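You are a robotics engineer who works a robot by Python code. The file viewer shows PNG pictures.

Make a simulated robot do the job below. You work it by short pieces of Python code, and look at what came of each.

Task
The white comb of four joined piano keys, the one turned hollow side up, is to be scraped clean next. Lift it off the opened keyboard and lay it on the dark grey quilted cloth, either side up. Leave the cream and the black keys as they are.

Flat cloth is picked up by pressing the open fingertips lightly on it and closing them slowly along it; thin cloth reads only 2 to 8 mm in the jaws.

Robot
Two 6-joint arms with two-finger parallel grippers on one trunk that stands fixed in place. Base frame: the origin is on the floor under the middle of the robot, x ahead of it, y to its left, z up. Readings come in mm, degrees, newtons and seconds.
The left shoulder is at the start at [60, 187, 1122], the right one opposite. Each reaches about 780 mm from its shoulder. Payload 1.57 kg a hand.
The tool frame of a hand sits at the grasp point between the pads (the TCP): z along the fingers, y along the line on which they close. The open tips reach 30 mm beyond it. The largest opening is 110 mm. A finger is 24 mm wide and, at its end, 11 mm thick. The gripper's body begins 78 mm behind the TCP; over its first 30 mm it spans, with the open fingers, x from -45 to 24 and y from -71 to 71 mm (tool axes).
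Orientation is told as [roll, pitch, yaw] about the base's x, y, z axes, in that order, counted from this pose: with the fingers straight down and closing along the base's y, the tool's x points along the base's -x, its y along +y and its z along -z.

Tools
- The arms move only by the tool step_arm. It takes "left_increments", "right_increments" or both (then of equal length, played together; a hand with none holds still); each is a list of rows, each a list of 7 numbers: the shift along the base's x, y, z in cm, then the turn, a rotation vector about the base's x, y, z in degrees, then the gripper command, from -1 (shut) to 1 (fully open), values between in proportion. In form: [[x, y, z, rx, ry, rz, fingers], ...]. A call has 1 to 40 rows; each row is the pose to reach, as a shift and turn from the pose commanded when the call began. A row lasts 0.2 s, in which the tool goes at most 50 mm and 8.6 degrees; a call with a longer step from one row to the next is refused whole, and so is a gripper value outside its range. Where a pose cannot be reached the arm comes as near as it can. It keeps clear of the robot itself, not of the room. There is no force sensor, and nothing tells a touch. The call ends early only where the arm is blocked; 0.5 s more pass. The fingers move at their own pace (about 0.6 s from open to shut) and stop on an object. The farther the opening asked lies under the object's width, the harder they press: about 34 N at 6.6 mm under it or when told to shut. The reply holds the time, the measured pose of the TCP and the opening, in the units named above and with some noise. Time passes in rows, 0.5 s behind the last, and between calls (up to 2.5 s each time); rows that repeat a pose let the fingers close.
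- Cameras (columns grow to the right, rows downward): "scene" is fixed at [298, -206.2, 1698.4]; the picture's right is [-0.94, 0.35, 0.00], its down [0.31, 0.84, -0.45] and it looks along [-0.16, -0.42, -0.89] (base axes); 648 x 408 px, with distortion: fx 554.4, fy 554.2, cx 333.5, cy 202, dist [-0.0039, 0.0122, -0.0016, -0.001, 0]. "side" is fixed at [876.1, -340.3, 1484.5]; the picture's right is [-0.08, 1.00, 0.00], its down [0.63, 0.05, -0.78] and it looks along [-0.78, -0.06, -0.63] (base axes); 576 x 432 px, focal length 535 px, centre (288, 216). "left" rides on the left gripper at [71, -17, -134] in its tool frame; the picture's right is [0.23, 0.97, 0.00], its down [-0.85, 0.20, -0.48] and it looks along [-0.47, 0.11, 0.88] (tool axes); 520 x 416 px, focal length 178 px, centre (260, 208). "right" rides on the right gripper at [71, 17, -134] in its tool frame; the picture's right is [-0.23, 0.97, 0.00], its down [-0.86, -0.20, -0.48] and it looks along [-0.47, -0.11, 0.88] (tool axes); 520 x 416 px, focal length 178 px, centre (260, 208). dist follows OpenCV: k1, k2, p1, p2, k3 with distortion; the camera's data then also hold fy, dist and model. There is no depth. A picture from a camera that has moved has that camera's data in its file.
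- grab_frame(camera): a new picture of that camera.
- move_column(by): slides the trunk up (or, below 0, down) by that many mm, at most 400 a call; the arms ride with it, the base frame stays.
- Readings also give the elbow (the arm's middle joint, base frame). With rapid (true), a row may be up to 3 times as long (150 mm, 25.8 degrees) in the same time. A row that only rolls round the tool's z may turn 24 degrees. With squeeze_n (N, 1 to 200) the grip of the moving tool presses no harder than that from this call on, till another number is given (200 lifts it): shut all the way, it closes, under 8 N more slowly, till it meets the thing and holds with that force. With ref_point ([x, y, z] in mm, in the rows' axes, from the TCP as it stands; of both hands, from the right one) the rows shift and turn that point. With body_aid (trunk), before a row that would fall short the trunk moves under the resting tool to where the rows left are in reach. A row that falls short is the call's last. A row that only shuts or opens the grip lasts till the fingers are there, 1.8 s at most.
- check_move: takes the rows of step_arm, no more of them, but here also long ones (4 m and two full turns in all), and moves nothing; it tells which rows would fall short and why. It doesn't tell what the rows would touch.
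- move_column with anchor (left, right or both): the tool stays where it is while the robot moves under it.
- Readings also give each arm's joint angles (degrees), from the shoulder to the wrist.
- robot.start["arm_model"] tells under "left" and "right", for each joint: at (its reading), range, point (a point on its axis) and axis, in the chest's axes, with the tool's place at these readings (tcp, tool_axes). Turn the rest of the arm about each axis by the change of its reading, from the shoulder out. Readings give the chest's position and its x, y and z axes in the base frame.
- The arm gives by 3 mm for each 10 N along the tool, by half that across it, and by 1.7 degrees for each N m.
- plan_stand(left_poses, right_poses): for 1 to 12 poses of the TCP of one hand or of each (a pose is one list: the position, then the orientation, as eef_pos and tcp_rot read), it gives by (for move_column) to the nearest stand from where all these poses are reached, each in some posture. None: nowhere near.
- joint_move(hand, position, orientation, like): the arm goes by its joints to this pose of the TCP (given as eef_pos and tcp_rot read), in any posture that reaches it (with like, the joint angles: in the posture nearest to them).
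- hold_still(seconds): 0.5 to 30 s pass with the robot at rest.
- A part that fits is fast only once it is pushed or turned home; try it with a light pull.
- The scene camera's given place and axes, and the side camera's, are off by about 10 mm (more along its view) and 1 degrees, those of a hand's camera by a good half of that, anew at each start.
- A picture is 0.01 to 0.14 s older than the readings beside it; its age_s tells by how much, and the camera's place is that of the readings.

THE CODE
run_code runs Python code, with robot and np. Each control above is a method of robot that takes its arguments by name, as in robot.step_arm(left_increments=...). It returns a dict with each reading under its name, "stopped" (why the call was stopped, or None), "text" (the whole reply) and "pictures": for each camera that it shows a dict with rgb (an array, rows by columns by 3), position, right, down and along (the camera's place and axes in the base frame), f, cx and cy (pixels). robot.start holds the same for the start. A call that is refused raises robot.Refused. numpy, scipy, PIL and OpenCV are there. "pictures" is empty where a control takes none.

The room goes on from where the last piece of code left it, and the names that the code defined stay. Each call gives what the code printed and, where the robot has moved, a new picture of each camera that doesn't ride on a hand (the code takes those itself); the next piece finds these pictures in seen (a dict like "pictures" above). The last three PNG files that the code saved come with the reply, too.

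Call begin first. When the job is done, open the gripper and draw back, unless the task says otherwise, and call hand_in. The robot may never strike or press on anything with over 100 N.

Request:
begin()

```text
The code runs in /workdir/runs/start0.
time: 0.0
left_eef_pos: [398.6, -79.1, 970.1]
left_tcp_rot: [0.1, 0.1, 0.0]
left_opening: 109.9
left_joint angles: [-37.9, 38.0, 0.0, 85.9, 0.2, 56.0, 37.8]
left_elbow: [218.7, 63.1, 1327.4]
right_eef_pos: [67.6, -540.3, 1033.9]
right_tcp_rot: [0.1, 0.0, 0.0]
right_opening: 110.1
right_joint angles: [88.8, 17.9, 0.0, 104.0, 0.0, 58.1, -88.8]
right_elbow: [64.8, -305.8, 1384.2]
trunk travel left (down, up): [-650.0, 340.0]
chest position: [-0.2, -3.2, 1121.9]
chest axes: [[1.0, 0.0002, -0.0002], [-0.0002, 1.0, 0.0017], [0.0002, -0.0017, 1.0]]
at 0 s; pictures: scene, side
```

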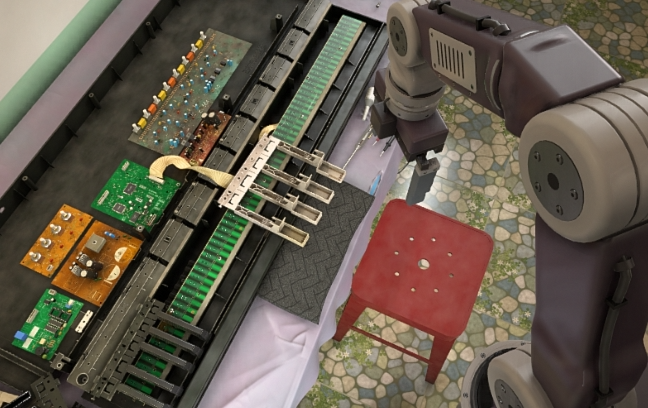

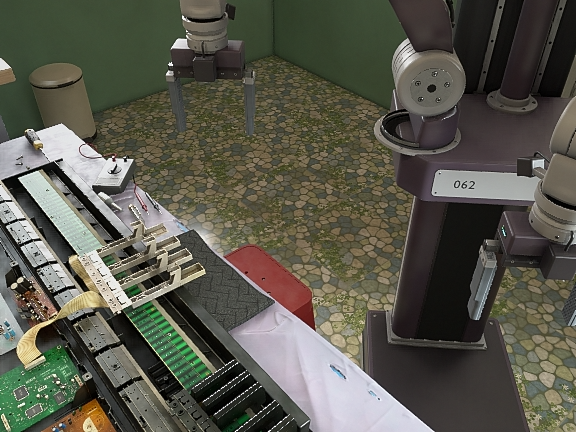

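```python
from PIL import Image
import json
print({k:(v if k not in('pictures','text','arm_model') else None) for k,v in robot.start.items()})
print(robot.start['arm_model'])
P=robot.start['pictures']
for k,p in P.items():
    print(k,{a:b for a,b in p.items() if a!='rgb'})
def crop(p,box,s,name):
    im=Image.fromarray(np.asarray(p['rgb']).astype('uint8')).crop(box)
    im=im.resize((im.width*s,im.height*s),Image.BICUBIC); im.save(name)
crop(P['scene'],(190,100,400,340),5,'a.png')
crop(P['side'],(40,190,300,360),5,'b.png')
r=robot.grab_frame(camera='right')
print(r['text'])
l=robot.grab_frame(camera='left')
a=np.hstack([r['pictures']['right']['rgb'],l['pictures']['left']['rgb']])
Image.fromarray(a).save('c.png')
```

```text
{'stopped': None, 'text': None, 'time': 0.0, 'left_eef_pos': [398.6, -79.1, 970.1], 'left_tcp_rot': [0.1, 0.1, 0.0], 'left_opening': 109.9, 'left_joint angles': [-37.9, 38.0, 0.0, 85.9, 0.2, 56.0, 37.8], 'left_elbow': [218.7, 63.1, 1327.4], 'right_eef_pos': [67.6, -540.3, 1033.9], 'right_tcp_rot': [0.1, 0.0, 0.0], 'right_opening': 110.1, 'right_joint angles': [88.8, 17.9, 0.0, 104.0, 0.0, 58.1, -88.8], 'right_elbow': [64.8, -305.8, 1384.2], 'trunk travel left (down, up)': [-650.0, 340.0], 'chest position': [-0.2, -3.2, 1121.9], 'chest axes': [[1.0, 0.0002, -0.0002], [-0.0002, 1.0, 0.0017], [0.0002, -0.0017, 1.0]], 'pictures': None, 'arm_model': None}
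{'left': {'at': [-37.92, 38.03, 0.0, 85.92, 0.16, 56.03, 37.84], 'range': [[-129.0, 129.0], [-18.0, 155.0], [0.0, 0.0], [2.0, 147.0], [-164.0, 164.0], [-55.0, 115.0], [-172.0, 172.0]], 'point': [[59.8, 189.1, -100.0], [59.8, 189.3, 0.0], [101.4, 157.0, 67.6], [219.3, 65.4, 204.7], [286.7, 12.9, 187.6], [398.5, -74.4, 92.4], [398.4, -74.7, 22.4]], 'axis': [[-0.0002, 0.0017, 1.0], [0.6146, 0.7889, -0.0013], [0.0, 0.0, 0.0], [0.6146, 0.7889, -0.0013], [-0.6545, 0.5108, 0.5573], [0.6133, 0.7898, -0.0036], [0.0008, 0.0039, 1.0]], 'slides': [False, False, False, False, False, False, False], 'tcp': [398.3, -75.4, -150.6], 'tool_axes': [[-1.0, -0.0002, 0.0008], [-0.0002, 1.0, -0.0039], [-0.0008, -0.0039, -1.0]]}, 'right': {'at': [88.8, 17.88, 0.0, 103.99, -0.01, 58.08, -88.8], 'range': [[-129.0, 129.0], [-18.0, 155.0], [0.0, 0.0], [2.0, 147.0], [-164.0, 164.0], [-55.0, 115.0], [-172.0, 172.0]], 'point': [[59.8, -185.6, -99.3], [59.8, -185.4, 0.7], [60.3, -211.6, 82.3], [62.2, -304.4, 262.5], [64.0, -390.4, 248.5], [67.1, -535.6, 158.6], [67.1, -535.8, 88.6]], 'axis': [[0.0002, -0.0017, -1.0], [0.9998, 0.0209, 0.0002], [0.0, 0.0, 0.0], [0.9998, 0.0209, 0.0002], [0.0178, -0.8499, -0.5266], [0.9998, 0.021, 0.0], [0.0, -0.0025, -1.0]], 'slides': [False, False, False, False, False, False, False], 'tcp': [67.1, -536.2, -84.4], 'tool_axes': [[-1.0, 0.0, 0.0], [0.0, 1.0, -0.0025], [0.0, -0.0025, -1.0]]}}
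scene {'position': array([ 298. , -206.2, 1698.4]), 'right': array([-0.9377,  0.3474,  0.    ]), 'down': array([ 0.3109,  0.8391, -0.4463]), 'along': array([-0.1551, -0.4185, -0.8949]), 'f': 554.4, 'cx': 333.5, 'cy': 202.0, 'fy': 554.2, 'dist': array([-0.0039,  0.0122, -0.0016, -0.001 ,  0.    ]), 'model': 'radial', 'age_s': 0.043}
right {'position': array([  -4.4, -524.5, 1168.6]), 'right': array([2.273e-01, 9.738e-01, 7.000e-04]), 'down': array([ 0.8555, -0.2   ,  0.4776]), 'along': array([ 0.4653, -0.1081, -0.8786]), 'f': 177.5, 'cx': 260.0, 'cy': 208.0, 'age_s': 0.027}
left {'position': array([ 328.3,  -94.8, 1103.8]), 'right': array([-0.2287,  0.9735, -0.0011]), 'down': array([0.8554, 0.2015, 0.4772]), 'along': array([ 0.4648,  0.1083, -0.8788]), 'f': 177.5, 'cx': 260.0, 'cy': 208.0, 'age_s': 0.03}
side {'position': array([ 876.1, -340.3, 1484.5]), 'right': array([-0.0785,  0.9969,  0.    ]), 'down': array([ 0.6259,  0.0493, -0.7783]), 'along': array([-0.7759, -0.0611, -0.6279]), 'f': 534.8, 'cx': 288.0, 'cy': 216.0, 'age_s': 0.036}
taken
at 0 s; pictures: a.png, b.png, c.png
```

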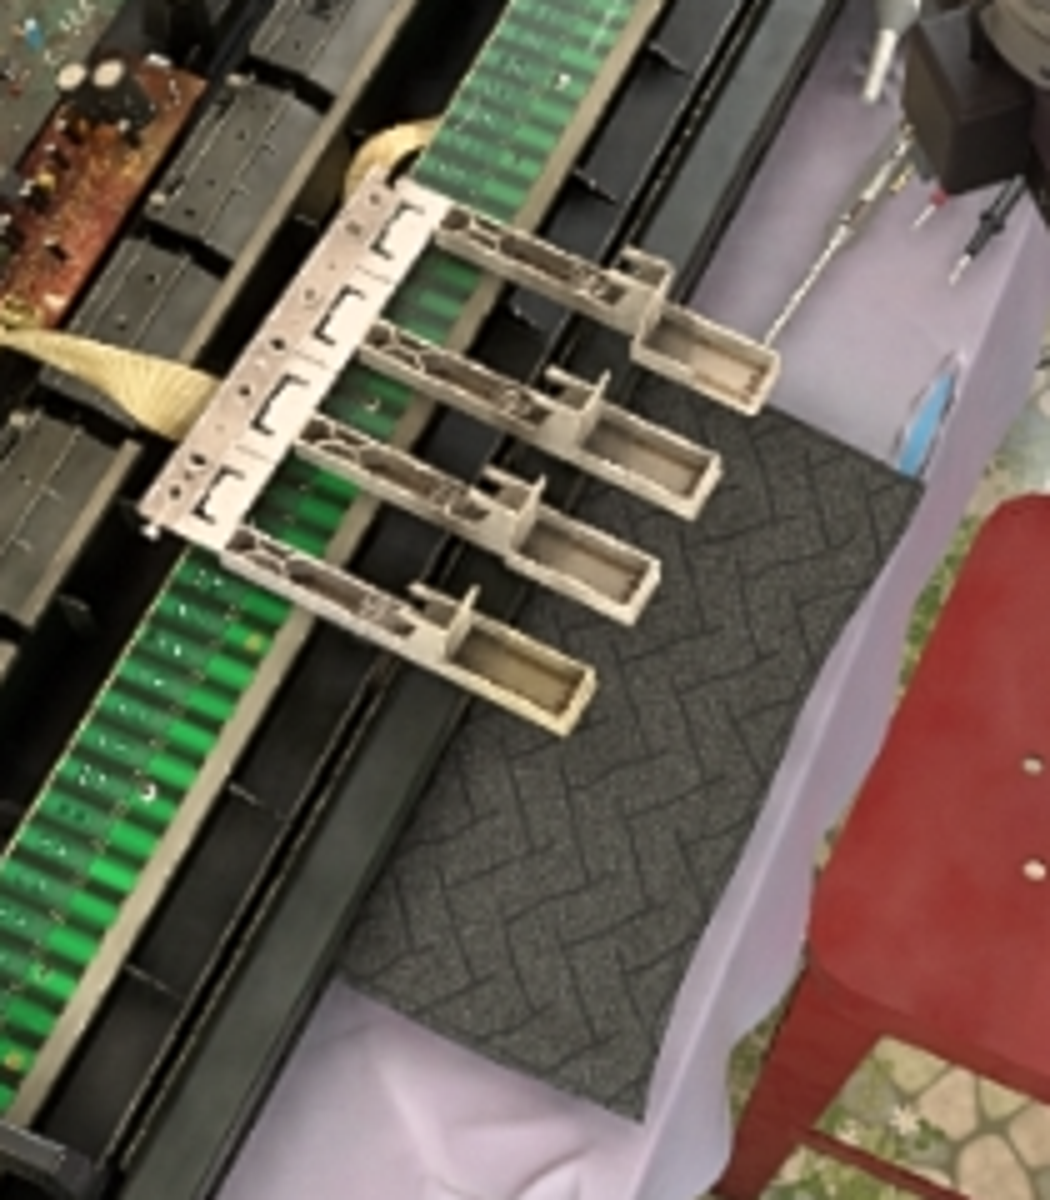

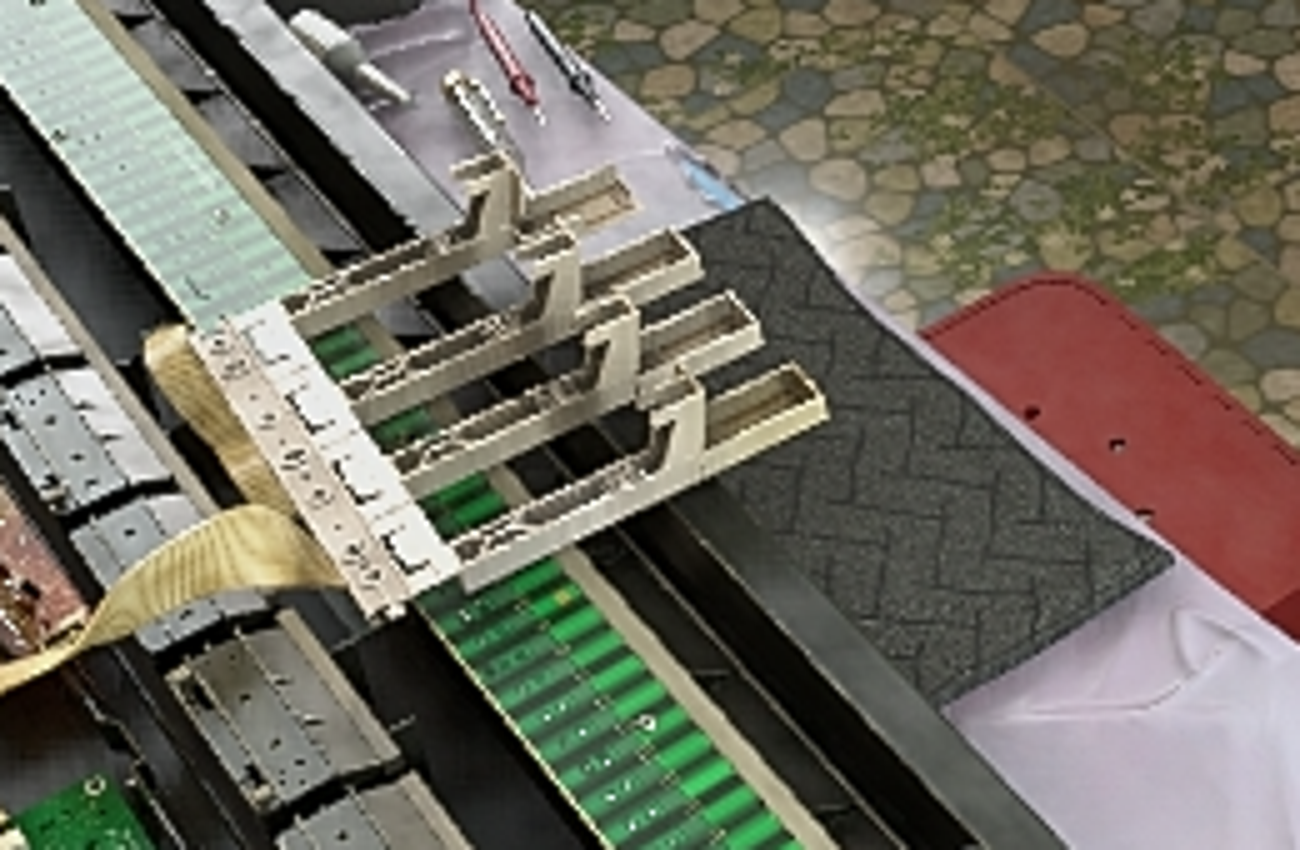

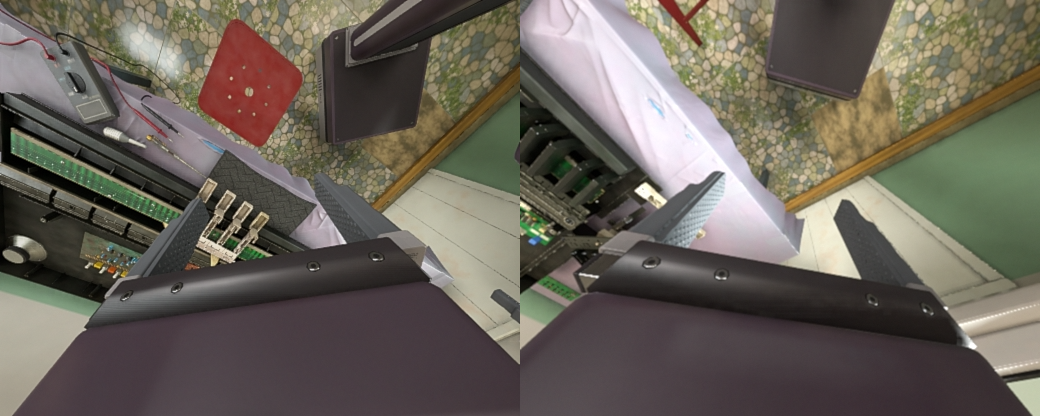

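```python
import cv2
def ray(p,u,v):
    fx=p['f'];fy=p.get('fy',fx)
    if 'dist' in p:
        K=np.array([[fx,0,p['cx']],[0,fy,p['cy']],[0,0,1]])
        x,y=cv2.undistortPoints(np.array([[[u,v]]],float),K,np.array(p['dist']))[0,0]
    else: x=(u-p['cx'])/fx;y=(v-p['cy'])/fy
    d=x*np.array(p['right'])+y*np.array(p['down'])+np.array(p['along'])
    return np.array(p['position'],float),d/np.linalg.norm(d)
def tri(rs):
    A=np.zeros((3,3));b=np.zeros(3)
    for o,d in rs:
        M=np.eye(3)-np.outer(d,d);A+=M;b+=M@o
    X=np.linalg.solve(A,b)
    return X,[round(float(np.linalg.norm(np.cross(X-o,d))),1) for o,d in rs]
def onz(p,u,v,z):
    o,d=ray(p,u,v);return o+d*(z-o[2])/d[2]
def proj(p,X):
    v=np.array(X,float)-p['position'];z=v@p['along']
    return np.array([p['cx']+p['f']*(v@p['right'])/z,p['cy']+p['f']*(v@p['down'])/z])
np.set_printoptions(precision=1,suppress=True)
S=lambda u,v:(190+u/5,100+v/5)
D=lambda u,v:(40+u/5,190+v/5)
pts={'k4a':((595,675),(812,367)),'k4b':((567,728),(828,400)),'k1a':((778,355),(612,168)),'k1b':((757,408),(635,200)),
'rail4':((140,505),(365,612)),'rail1':((378,178),(188,335)),'root4':((225,550),(460,565)),'root1':((450,200),(278,300)),
'clothA':((922,485),(768,200)),'clothB':((642,1120),(1175,557)),'screw':((148,793),(648,720)),'screw2':((563,80),(222,215)),'hook4':((473,590),(690,370))}
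for k,(a,b) in pts.items():
    print(k,*tri([ray(P['scene'],*S(*a)),ray(P['side'],*D(*b))]))
crop(r['pictures']['right'],(130,110,350,290),5,'a.png')
crop(P['scene'],(0,200,330,408),4,'b.png')
```

```text
k4a [ 210.5 -553.7  834.9] [11.4, 11.4]
k4b [ 224.9 -542.9  832. ] [8.6, 8.6]
k1a [ 107.8 -650.7  833.6] [9.4, 9.4]
k1b [ 121.1 -637.5  828.7] [7.8, 7.8]
rail4 [ 336.4 -668.6  839.2] [9.4, 9.4]
rail1 [ 219.4 -769.7  840.8] [7.2, 7.2]
root4 [ 313.7 -644.2  837.2] [8.1, 8.1]
root1 [ 198.1 -747.6  841.5] [10.1, 10.1]
clothA [  67.6 -604.9  786.7] [10.2, 10.2]
clothB [ 243.2 -421.4  782.1] [8.9, 8.9]
screw [ 362.8 -571.6  827.1] [8.2, 8.2]
screw2 [ 139.9 -793.2  828.3] [9.5, 9.5]
hook4 [ 240.8 -586.3  860.2] [11.1, 11.1]
at 0 s; pictures: a.png, b.png
```

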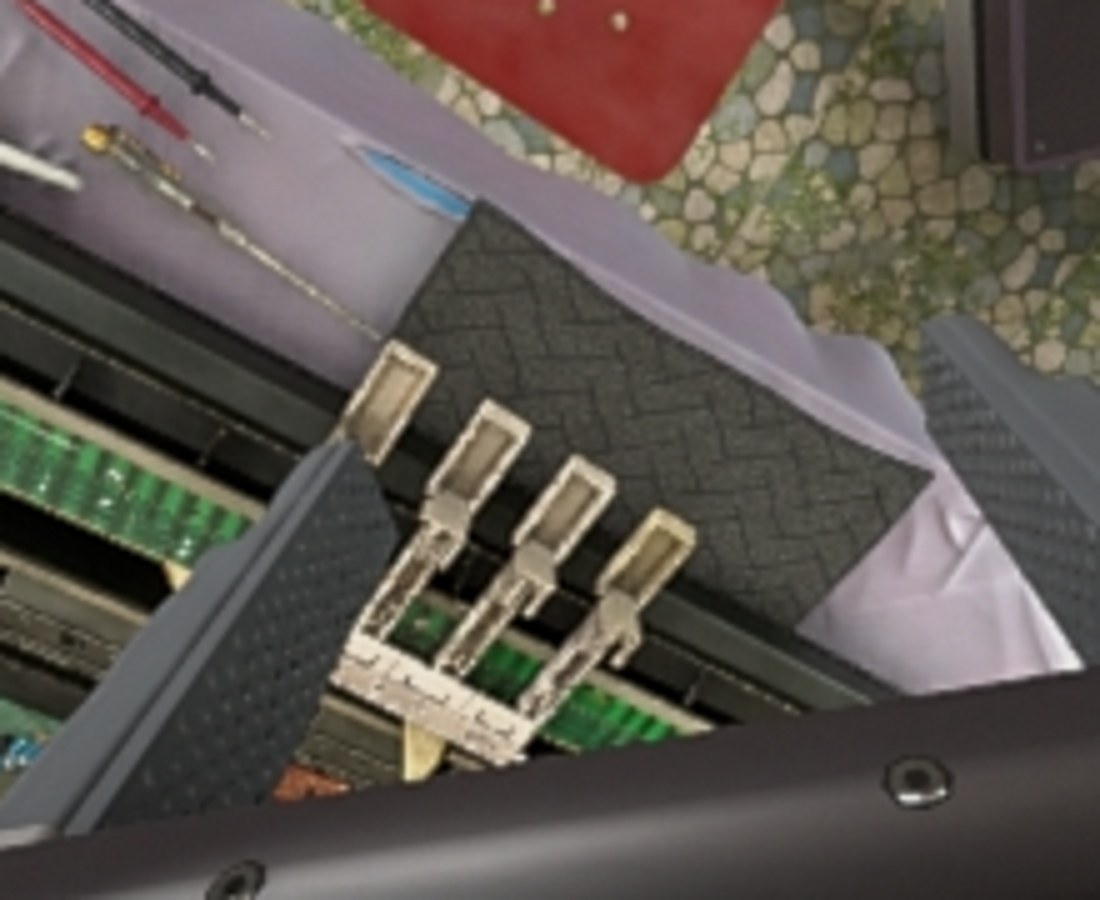

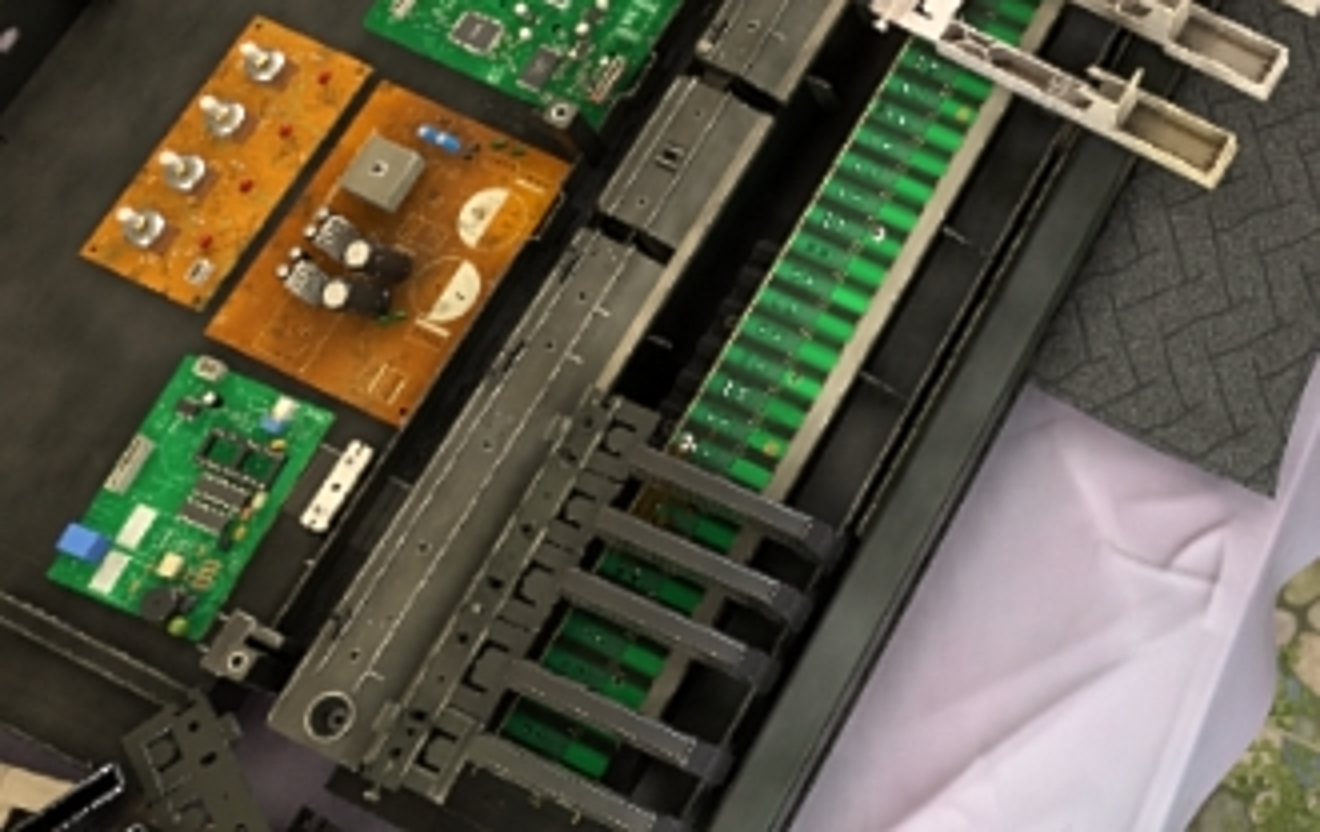

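```python
from scipy.spatial.transform import Rotation as Rot
R0=np.diag([-1.,1,-1])
state={'last':robot.start}
def Rof(rpy): return Rot.from_euler('xyz',rpy,degrees=True)
def cur(h='right'):
    s=state['last'];return np.array(s[h+'_eef_pos'],float),Rof(s[h+'_tcp_rot'])
def mkrows(pos,rpy,g,h='right',v=25,w=6,hold=1):
    p0,r0=cur(h)
    dp=np.array(pos,float)-p0
    dr=(Rof(rpy)*r0.inv()).as_rotvec(degrees=True) if rpy is not None else np.zeros(3)
    n=int(max(1,np.ceil(np.linalg.norm(dp)/v),np.ceil(np.linalg.norm(dr)/w)))
    rows=[list(dp*i/n/10)+list(dr*i/n)+[g] for i in range(1,n+1)]
    rows+= [rows[-1]]*hold
    return [[float(x) for x in r] for r in rows]
def show(res,h='right'):
    print('t',res['time'],res[h+'_eef_pos'],res[h+'_tcp_rot'],'open',res[h+'_opening'],'J',res[h+'_joint angles'],'stopped',res['stopped'])
def go(pos,rpy,g,h='right',v=25,w=6,hold=1,**kw):
    rows=mkrows(pos,rpy,g,h,v,w,hold)
    res=robot.step_arm(**{h+'_increments':rows},**kw)
    state['last']=res; show(res,h); return res
views=[]
def snap(cam='right'):
    res=robot.grab_frame(camera=cam);p=res['pictures'][cam]
    p['tcp']=state['last']['right_eef_pos'];p['rot']=state['last']['right_tcp_rot']
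    if cam=='right': views.append(p)
    return p
views.append(r['pictures']['right'])
for z in (785,):
    for uv in [(335,980),(922,485),(642,1120),(760,410),(690,385),(830,660),(720,900)]:
        print(uv,onz(P['scene'],*S(*uv),z))
print(robot.check_move(right_increments=mkrows([190,-600,1000],[0,0,-44],1))['text'])
```

```text
(335, 980) [ 323.5 -511.1  785. ]
(922, 485) [  65.2 -616.8  785. ]
(642, 1120) [ 241.8 -429.7  785. ]
(760, 410) [ 110.2 -667.1  785. ]
(690, 385) [ 131.1 -686.3  785. ]
(830, 660) [ 122.8 -562.9  785. ]
(720, 900) [ 191.  -492.3  785. ]
every row is in reach
at 0 s; pictures: scene, side
```

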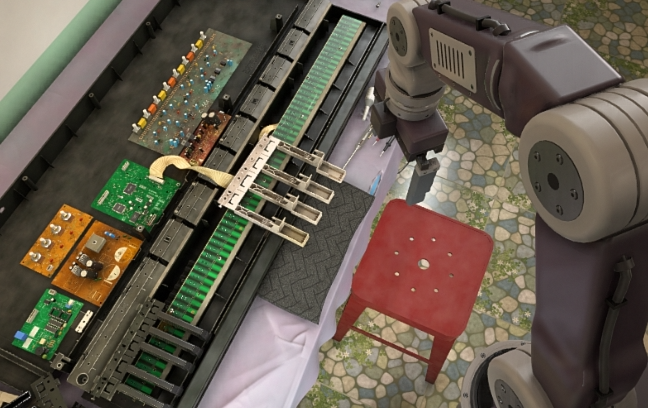

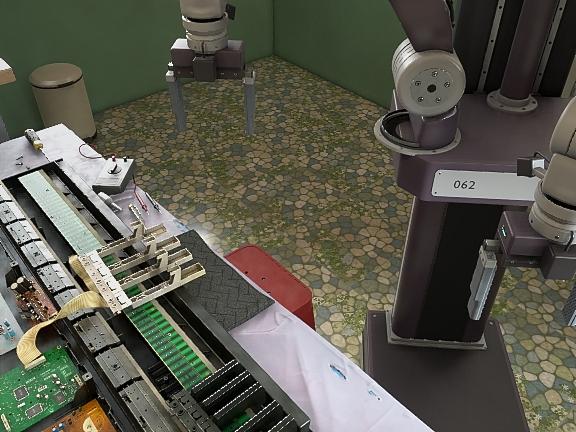

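```python
def save(p,name,box=(60,0,460,270),s=3): crop(p,box,s,name)
go([200,-620,980],[0,0,-44],1); save(snap(),'a.png')
go([255,-675,950],[0,0,-44],1); save(snap(),'b.png')
go([200,-560,940],[0,0,-44],1); save(snap(),'c.png')
```

```text
t 3.0 [199.2, -617.9, 981.7] [0.1, 0.2, -44.0] open 110.1 J [72.0, 41.3, 0.0, 76.6, 0.0, 62.2, -28.0] stopped None
t 4.5 [256.3, -675.4, 950.8] [-0.1, -0.2, -43.9] open 110.1 J [68.1, 63.6, 0.0, 39.3, -0.1, 76.9, -24.0] stopped None
t 6.3 [197.2, -560.4, 939.0] [-0.1, -0.3, -43.9] open 110.1 J [69.7, 35.3, 0.0, 99.3, 0.0, 45.1, -25.6] stopped None
at 6 s; pictures: scene, side, a.png, b.png, c.png
```

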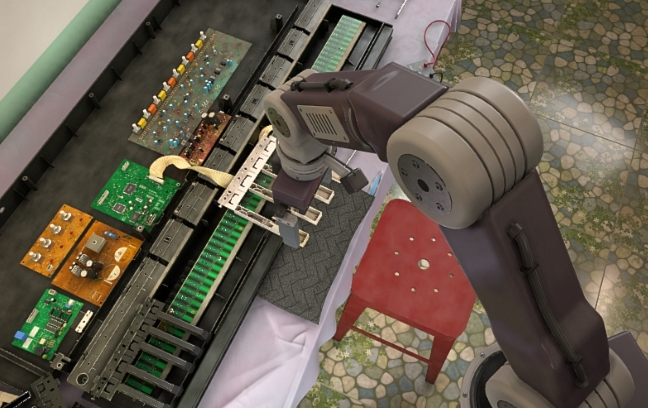

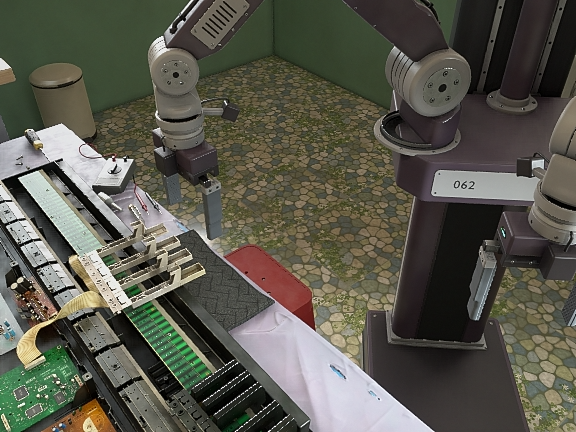

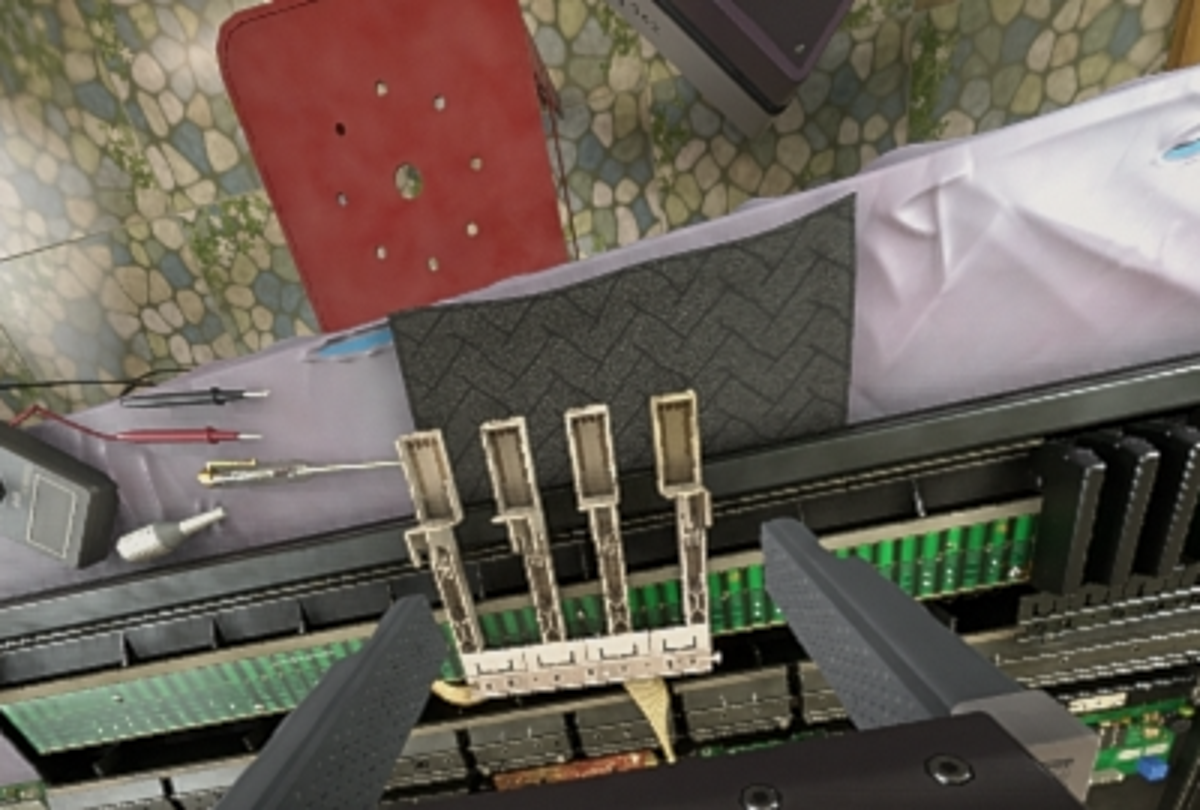

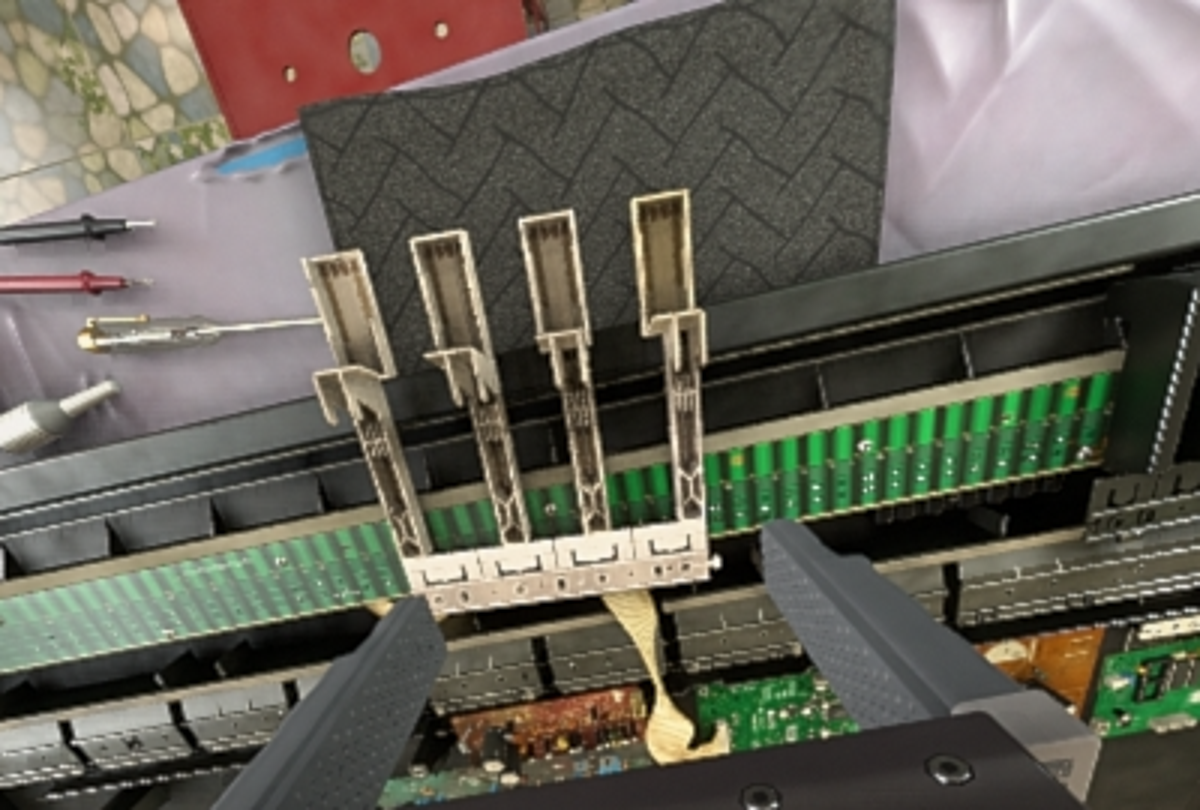

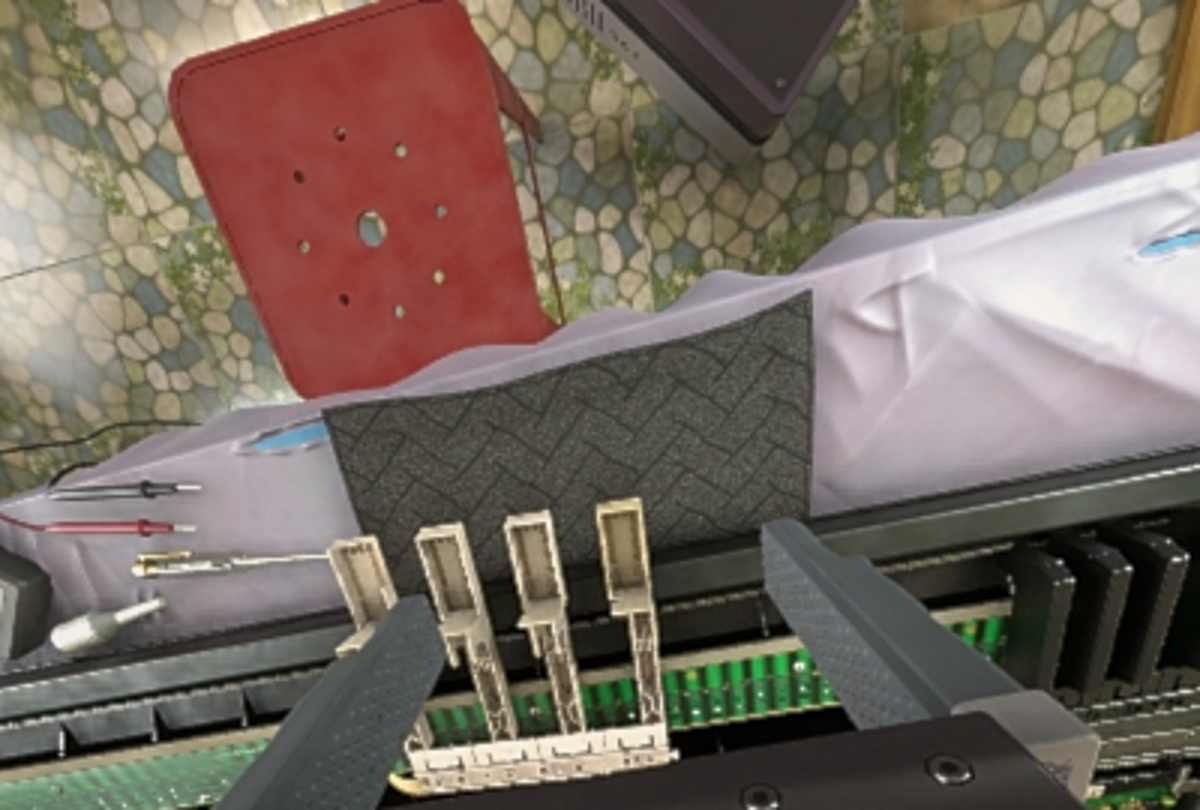

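```python
H=lambda u,v:(60+u/3,v/3)
H0=lambda u,v:(130+u/5,110+v/5)
cams={'S':P['scene'],'D':P['side'],0:views[0],1:views[1],2:views[2],3:views[3]}
obs={
'k4a':{1:H(652,398),2:H(632,200),3:H(598,503),0:H0(660,509)},
'k4b':{1:H(694,392),2:H(688,191),3:H(638,498),0:H0(694,530)},
'k1a':{1:H(397,438),2:H(305,260),3:H(329,543),0:H0(392,341)},
'k1b':{1:H(440,431),2:H(358,251),3:H(375,536),0:H0(436,366)},
'k2a':{1:H(482,426),2:H(411,239),3:H(417,531),0:H0(487,401)},
'k2b':{1:H(524,419),2:H(466,231),3:H(461,524),0:H0(529,425)},
'k3a':{1:H(566,412),2:H(520,219),3:H(505,518),0:H0(575,456)},
'k3b':{1:H(607,405),2:H(573,211),3:H(549,511),0:H0(614,478)},
'rail4':{1:H(712,668),2:H(708,577),3:H(668,762)},
'root4':{1:H(709,625),2:H(705,518),3:H(665,724)},
'clothA':{1:H(389,316),2:H(300,108),3:H(322,409),0:H0(478,198)},
'clothB':{1:H(856,192),3:H(812,289),0:H0(935,472)},
'screw':{2:H(866,446),3:H(797,668)},
'stool':{1:H(408,181),2:H(364,51),3:H(371,229)},
'redtip':{1:H(261,436),2:H(152,282),3:H(195,528),0:H0(214,158)},
'blktip':{1:H(268,394),2:H(154,223),3:H(200,488),0:H0(270,137)},
}
th=np.radians(-44);U=np.array([-np.sin(th),np.cos(th),0]);W=np.array([np.cos(th),np.sin(th),0])
loc=lambda X:np.array([X@U,X@W,X[2]])
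glob=lambda u,w,z:u*U+w*W+np.array([0,0,z])
for k,o in obs.items():
    X,e=tri([ray(cams[c],*uv) for c,uv in o.items()]);print(k,X,loc(X),e)
```

```text
k4a [ 200.4 -567.   800.5] [-268.6  538.1  800.5] [1.2, 1.2, 1.6, 1.2]
k4b [ 217.5 -552.8  799.2] [-246.6  540.5  799.2] [0.3, 2.7, 2.1, 1.3]
k1a [  91.8 -661.5  803.4] [-412.   525.6  803.4] [1.2, 1.5, 1.8, 1.4]
k1b [ 109.1 -647.2  798.4] [-389.7  528.   798.4] [0.3, 0.7, 0.9, 0.7]
k2a [ 128.2 -630.   803. ] [-364.1  529.9  803. ] [0.8, 1.0, 1.5, 0.7]
k2b [ 145.7 -615.3  799. ] [-341.4  532.3  799. ] [0.3, 1.5, 1.4, 0.7]
k3a [ 163.9 -598.8  802.1] [-316.9  533.9  802.1] [0.6, 1.5, 1.5, 0.6]
k3b [ 181.2 -584.2  798.6] [-294.4  536.1  798.6] [0.3, 1.5, 1.1, 0.9]
rail4 [ 332.5 -684.7  808.1] [-261.6  714.9  808.1] [0.8, 1.2, 1.8]
root4 [ 309.  -658.1  811.4] [-258.8  679.4  811.4] [0.5, 1.0, 0.8]
clothA [  50.7 -615.4  757.1] [-407.4  464.   757.1] [1.2, 2.2, 1.8, 0.9]
clothB [ 237.1 -427.1  757. ] [-142.5  467.3  757. ] [0.0, 0.7, 0.7]
screw [ 357.3 -585.3  801.4] [-172.8  663.6  801.4] [1.4, 1.4]
stool [ -78.5 -547.   427.4] [-448.1  323.5  427.4] [1.0, 1.6, 0.7]
redtip [   8.2 -722.6  758.7] [-514.1  507.9  758.7] [1.0, 1.8, 1.3, 0.4]
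blktip [   5.6 -694.8  760.3] [-495.9  486.7  760.3] [1.0, 1.4, 1.2, 0.6]
at 6 s; pictures: none, as the robot has not moved
```

```python
for pos,rpy in [(glob(-300,560,900),[0,0,0]),(glob(-320,560,900),[0,0,-95]),(glob(-290,490,880),[0,-30,-44])]:
    print(robot.check_move(right_increments=mkrows(pos,rpy,1))['text'])
go(glob(-290,560,920),[0,0,0],1); save(snap(),'a.png')
go(glob(-330,570,920),[0,0,-100],1); save(snap(),'b.png')
go(glob(-290,490,890),[0,-30,-44],1); save(snap(),'c.png')
```

```text
every row is in reach
every row is in reach
every row is in reach
t 8.2 [202.5, -597.2, 921.0] [0.0, 0.1, -0.1] open 110.1 J [70.6, 43.5, 0.0, 87.9, -0.3, 48.5, -70.3] stopped None
t 11.9 [180.9, -633.5, 919.6] [-0.1, 0.5, -100.2] open 110.1 J [74.8, 49.1, 0.0, 76.6, 0.2, 54.7, 25.3] stopped None
t 14.7 [150.8, -548.6, 890.3] [0.2, -30.1, -44.0] open 110.1 J [89.6, 34.1, 0.0, 133.3, 113.1, 23.1, -156.3] stopped None
at 15 s; pictures: scene, side, a.png, b.png, c.png
```

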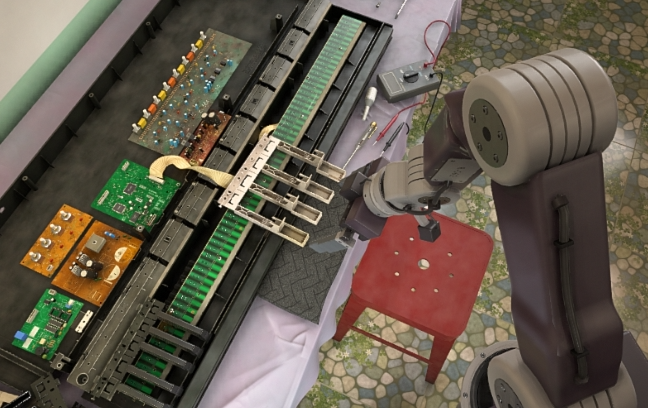

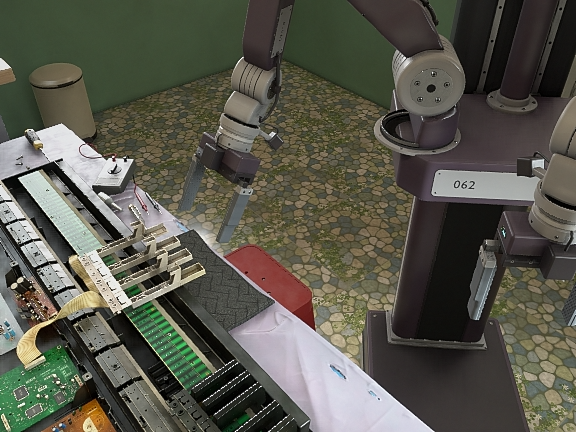

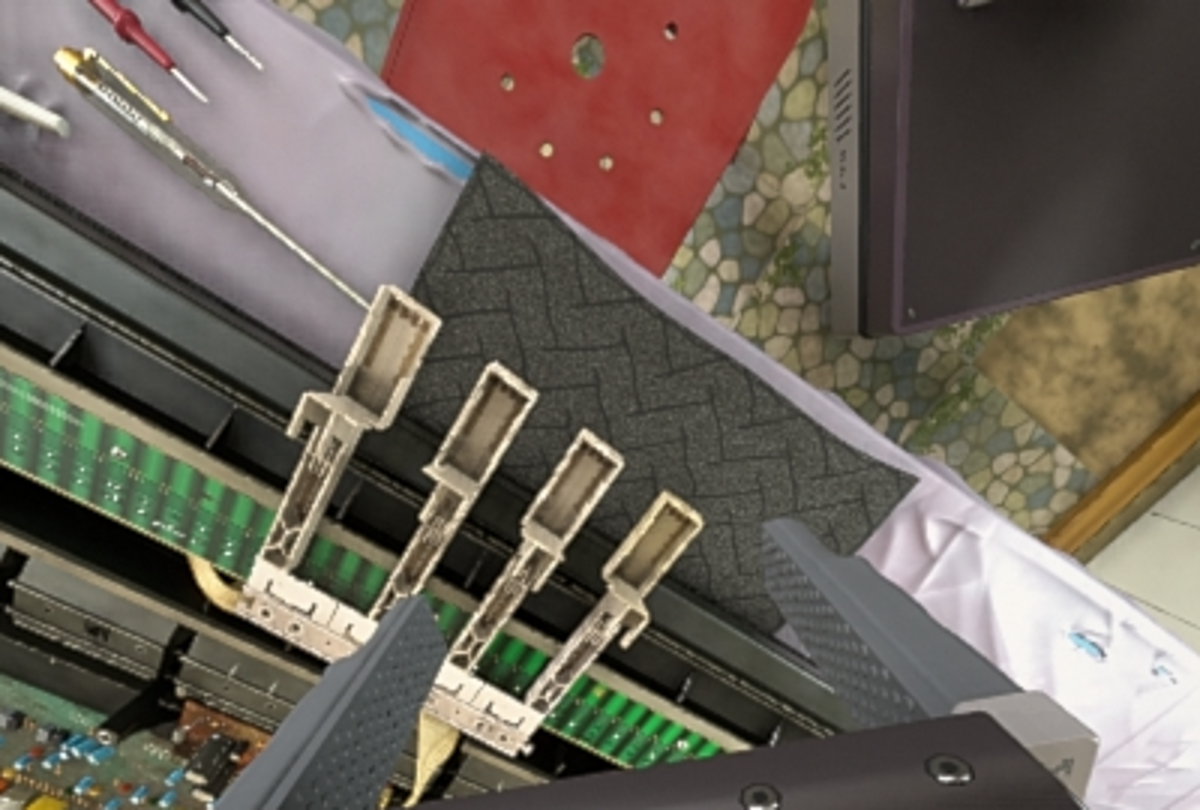

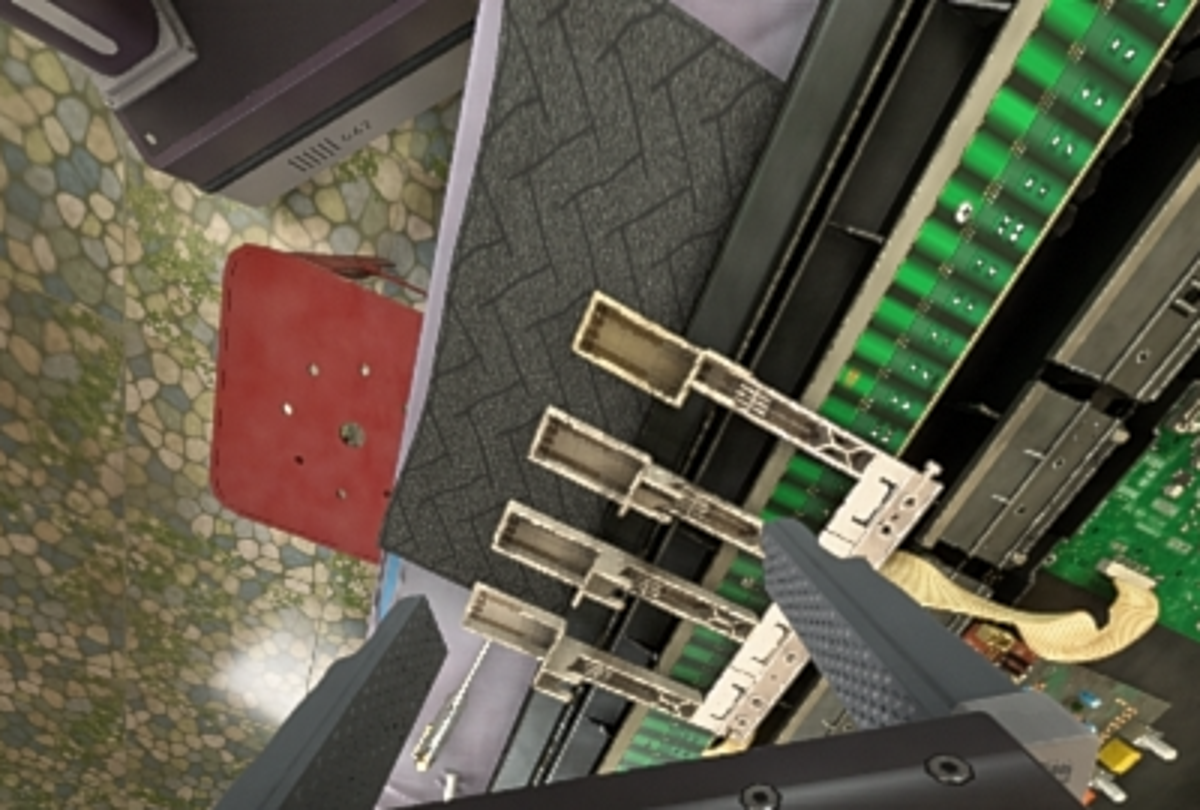

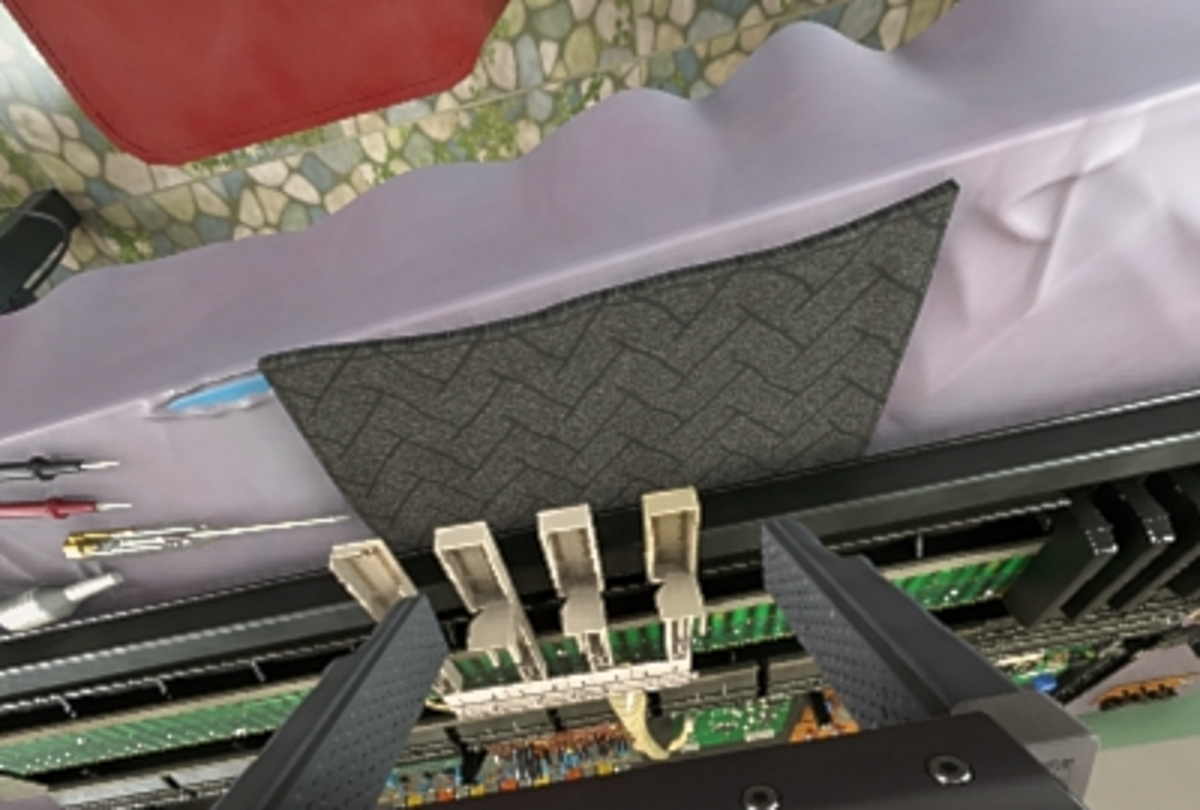

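```python
for i in (4,5,6): cams[i]=views[i]
add={4:dict(k1a=(384,285),k1b=(440,321),k2a=(494,362),k2b=(537,394),k3a=(585,430),k3b=(623,459),k4a=(666,491),k4b=(702,518),clothA=(484,152),clothB=(919,481),stool=(587,56),redtip=(206,100),blktip=(261,68),screw=(682,744),root4=(543,715),rail4=(520,755),screw2=(118,453)),
5:dict(k4b=(597,292),k4a=(573,346),k3b=(549,407),k3a=(529,455),k2b=(511,502),k2a=(493,545),k1b=(477,583),k1a=(462,622),clothA=(383,549),stool=(352,434),screw=(963,212),root4=(878,454),rail4=(942,486)),
6:dict(clothA=(259,364),clothB=(959,188),redtip=(131,505),blktip=(117,463)),
2:dict(screw2=(281,561))}
for c,d in add.items():
    for k,uv in d.items(): obs.setdefault(k,{})[c]=H(*uv)
for k in ['k4a','k4b','k1a','k1b','rail4','clothA','clothB','screw','screw2']:
    obs[k]['S']=S(*pts[k][0]);obs[k]['D']=D(*pts[k][1])
obs['stool']['S']=(424,264.5)
obs['redtip']['S']=S(915,227);obs['blktip']['S']=S(951,282)
obs['redtip']['D']=D(543,125);obs['blktip']['D']=D(608,120)
from scipy.optimize import least_squares
def adj(p,d):
    M=np.array([p['right'],p['down'],p['along']]).T
    u_,_,vt=np.linalg.svd(M);M=u_@vt
    M2=M@Rot.from_rotvec(d[3:6],degrees=True).as_matrix()
    q=dict(p);q['position']=np.array(p['position'])+M@d[:3];q['right'],q['down'],q['along']=M2.T
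    return q
keys=list(obs)
def unpack(x):
    cs={}
    for c,p in cams.items():
        d=x[0:6] if c=='S' else x[6:12] if c=='D' else x[12:18]
        cs[c]=adj(p,d)
    return cs,x[18:].reshape(-1,3)
def resid(x):
    cs,X=unpack(x);r_=[]
    for k,Xk in zip(keys,X):
        for c,uv in obs[k].items():
            r_+=list((proj(cs[c],Xk)-uv)/0.6)
    r_+=list(x[0:3]/[8,8,15])+list(x[3:6]/0.8)+list(x[6:9]/[8,8,15])+list(x[9:12]/0.8)+list(x[12:15]/[4,4,7])+list(x[15:18]/0.5)
    return np.array(r_)
X0=np.array([tri([ray(cams[c],*uv) for c,uv in obs[k].items()])[0] for k in keys])
sol=least_squares(resid,np.r_[np.zeros(18),X0.ravel()],loss='soft_l1')
cs,X=unpack(sol.x);print(sol.x[:18].reshape(3,6),np.sqrt(np.mean(sol.fun**2)))
for k,Xk in zip(keys,X): print(k,loc(Xk),{c:round(float(np.linalg.norm(proj(cs[c],Xk)-uv)),1) for c,uv in obs[k].items()})
cal={'scene':sol.x[0:6],'side':sol.x[6:12],'right':sol.x[12:18]}
```

```text
[[  2.1   6.  -13.1  -0.4   0.5   0.1]
 [ -0.8   8.9 -13.2  -0.1  -0.3   0.1]
 [ -2.6  -3.2  -2.6   0.    1.   -0.4]] 0.9006801861424303
k4a [-266.   534.2  800.1] {1: 0.7, 2: 0.6, 3: 0.8, 0: 0.2, 4: 0.2, 5: 1.5, 'S': 0.6, 'D': 2.8}
k4b [-243.5  536.1  800.7] {1: 0.5, 2: 0.6, 3: 1.5, 0: 0.9, 4: 0.2, 5: 1.3, 'S': 0.1, 'D': 0.8}
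k1a [-411.1  524.5  800.8] {1: 0.6, 2: 0.1, 3: 1.1, 0: 1.2, 4: 0.8, 5: 0.3, 'S': 0.8, 'D': 0.4}
k1b [-387.8  525.7  797.6] {1: 0.1, 2: 0.3, 3: 0.3, 0: 0.5, 4: 0.5, 5: 0.5, 'S': 0.6, 'D': 1.9}
k2a [-362.3  527.4  801. ] {1: 0.4, 2: 0.4, 3: 0.7, 0: 0.5, 4: 1.3, 5: 0.3}
k2b [-339.4  529.3  797.2] {1: 0.3, 2: 0.2, 3: 0.6, 0: 0.3, 4: 0.2, 5: 0.3}
k3a [-314.5  530.7  800.3] {1: 0.4, 2: 0.3, 3: 0.9, 0: 0.2, 4: 0.9, 5: 0.5}
k3b [-291.8  532.6  797.5] {1: 0.2, 2: 0.2, 3: 0.5, 0: 0.4, 4: 0.6, 5: 0.5}
rail4 [-256.2  710.5  811. ] {1: 0.1, 2: 0.6, 3: 1.3, 4: 2.3, 5: 1.9, 'S': 0.5, 'D': 0.3}
root4 [-254.5  676.6  810.5] {1: 0.2, 2: 0.4, 3: 0.2, 4: 0.4, 5: 0.5}
clothA [-407.4  461.3  751.6] {1: 0.6, 2: 0.9, 3: 0.6, 0: 0.4, 4: 0.3, 5: 2.0, 6: 1.0, 'S': 0.7, 'D': 0.5}
clothB [-137.7  461.7  754.3] {1: 0.6, 3: 0.4, 0: 0.4, 4: 1.2, 6: 0.4, 'S': 0.4, 'D': 1.0}
screw [-165.3  660.4  798. ] {2: 0.5, 3: 1.8, 4: 0.2, 5: 0.6, 'S': 0.5, 'D': 0.1}
stool [-445.6  321.7  423. ] {1: 0.2, 2: 0.4, 3: 0.4, 4: 1.4, 5: 0.3, 'S': 0.1}
redtip [-513.   507.4  754. ] {1: 0.7, 2: 0.2, 3: 0.8, 0: 0.3, 4: 0.5, 6: 0.4, 'S': 0.2, 'D': 0.4}
blktip [-496.   485.4  754.4] {1: 0.7, 2: 0.4, 3: 0.7, 0: 0.5, 4: 0.6, 6: 0.8, 'S': 0.9, 'D': 0.3}
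screw2 [-493.7  653.2  797.2] {4: 0.3, 2: 0.4, 'S': 0.2, 'D': 0.2}
at 15 s; pictures: none, as the robot has not moved
```

```python
from PIL import ImageDraw
def rect(p,zf,ur=(-460,-80),wr=(420,740),s=3,cam='right',grid=20):
    q=adj(p,cal[cam])
    uu,ww=np.meshgrid(np.arange(ur[0],ur[1],1/s),np.arange(wr[0],wr[1],1/s))
    zz=zf(uu,ww) if callable(zf) else np.full_like(uu,zf)
    Xw=uu[...,None]*U+ww[...,None]*W+zz[...,None]*np.array([0,0,1.])
    v=Xw-q['position'];z=v@q['along']
    mx=q['cx']+q['f']*(v@q['right'])/z-0.5;my=q['cy']+q['f']*(v@q['down'])/z-0.5
    im=cv2.remap(np.asarray(p['rgb']).astype('uint8'),mx.astype('f4'),my.astype('f4'),cv2.INTER_CUBIC)
    im=Image.fromarray(im);d=ImageDraw.Draw(im,'RGBA')
    for u in range(int(np.ceil(ur[0]/grid)*grid),ur[1],grid):
        d.line([((u-ur[0])*s,0),((u-ur[0])*s,im.height)],fill=(0,255,255,50));d.text(((u-ur[0])*s+2,2),str(u),fill=(255,255,0,255))
    for w in range(int(np.ceil(wr[0]/grid)*grid),wr[1],grid):
        d.line([(0,(w-wr[0])*s),(im.width,(w-wr[0])*s)],fill=(0,255,255,50));d.text((2,(w-wr[0])*s+2),str(w),fill=(255,255,0,255))
    return im
rect(views[6],753,wr=(420,660)).save('a.png')
rect(views[3],753,wr=(420,660)).save('b.png')
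zc=lambda u,w:799+(w-530)*(11/150)
rect(views[2],zc,ur=(-450,-210),wr=(500,740),s=4).save('c.png')
```

```text
at 15 s; pictures: a.png, b.png, c.png
```

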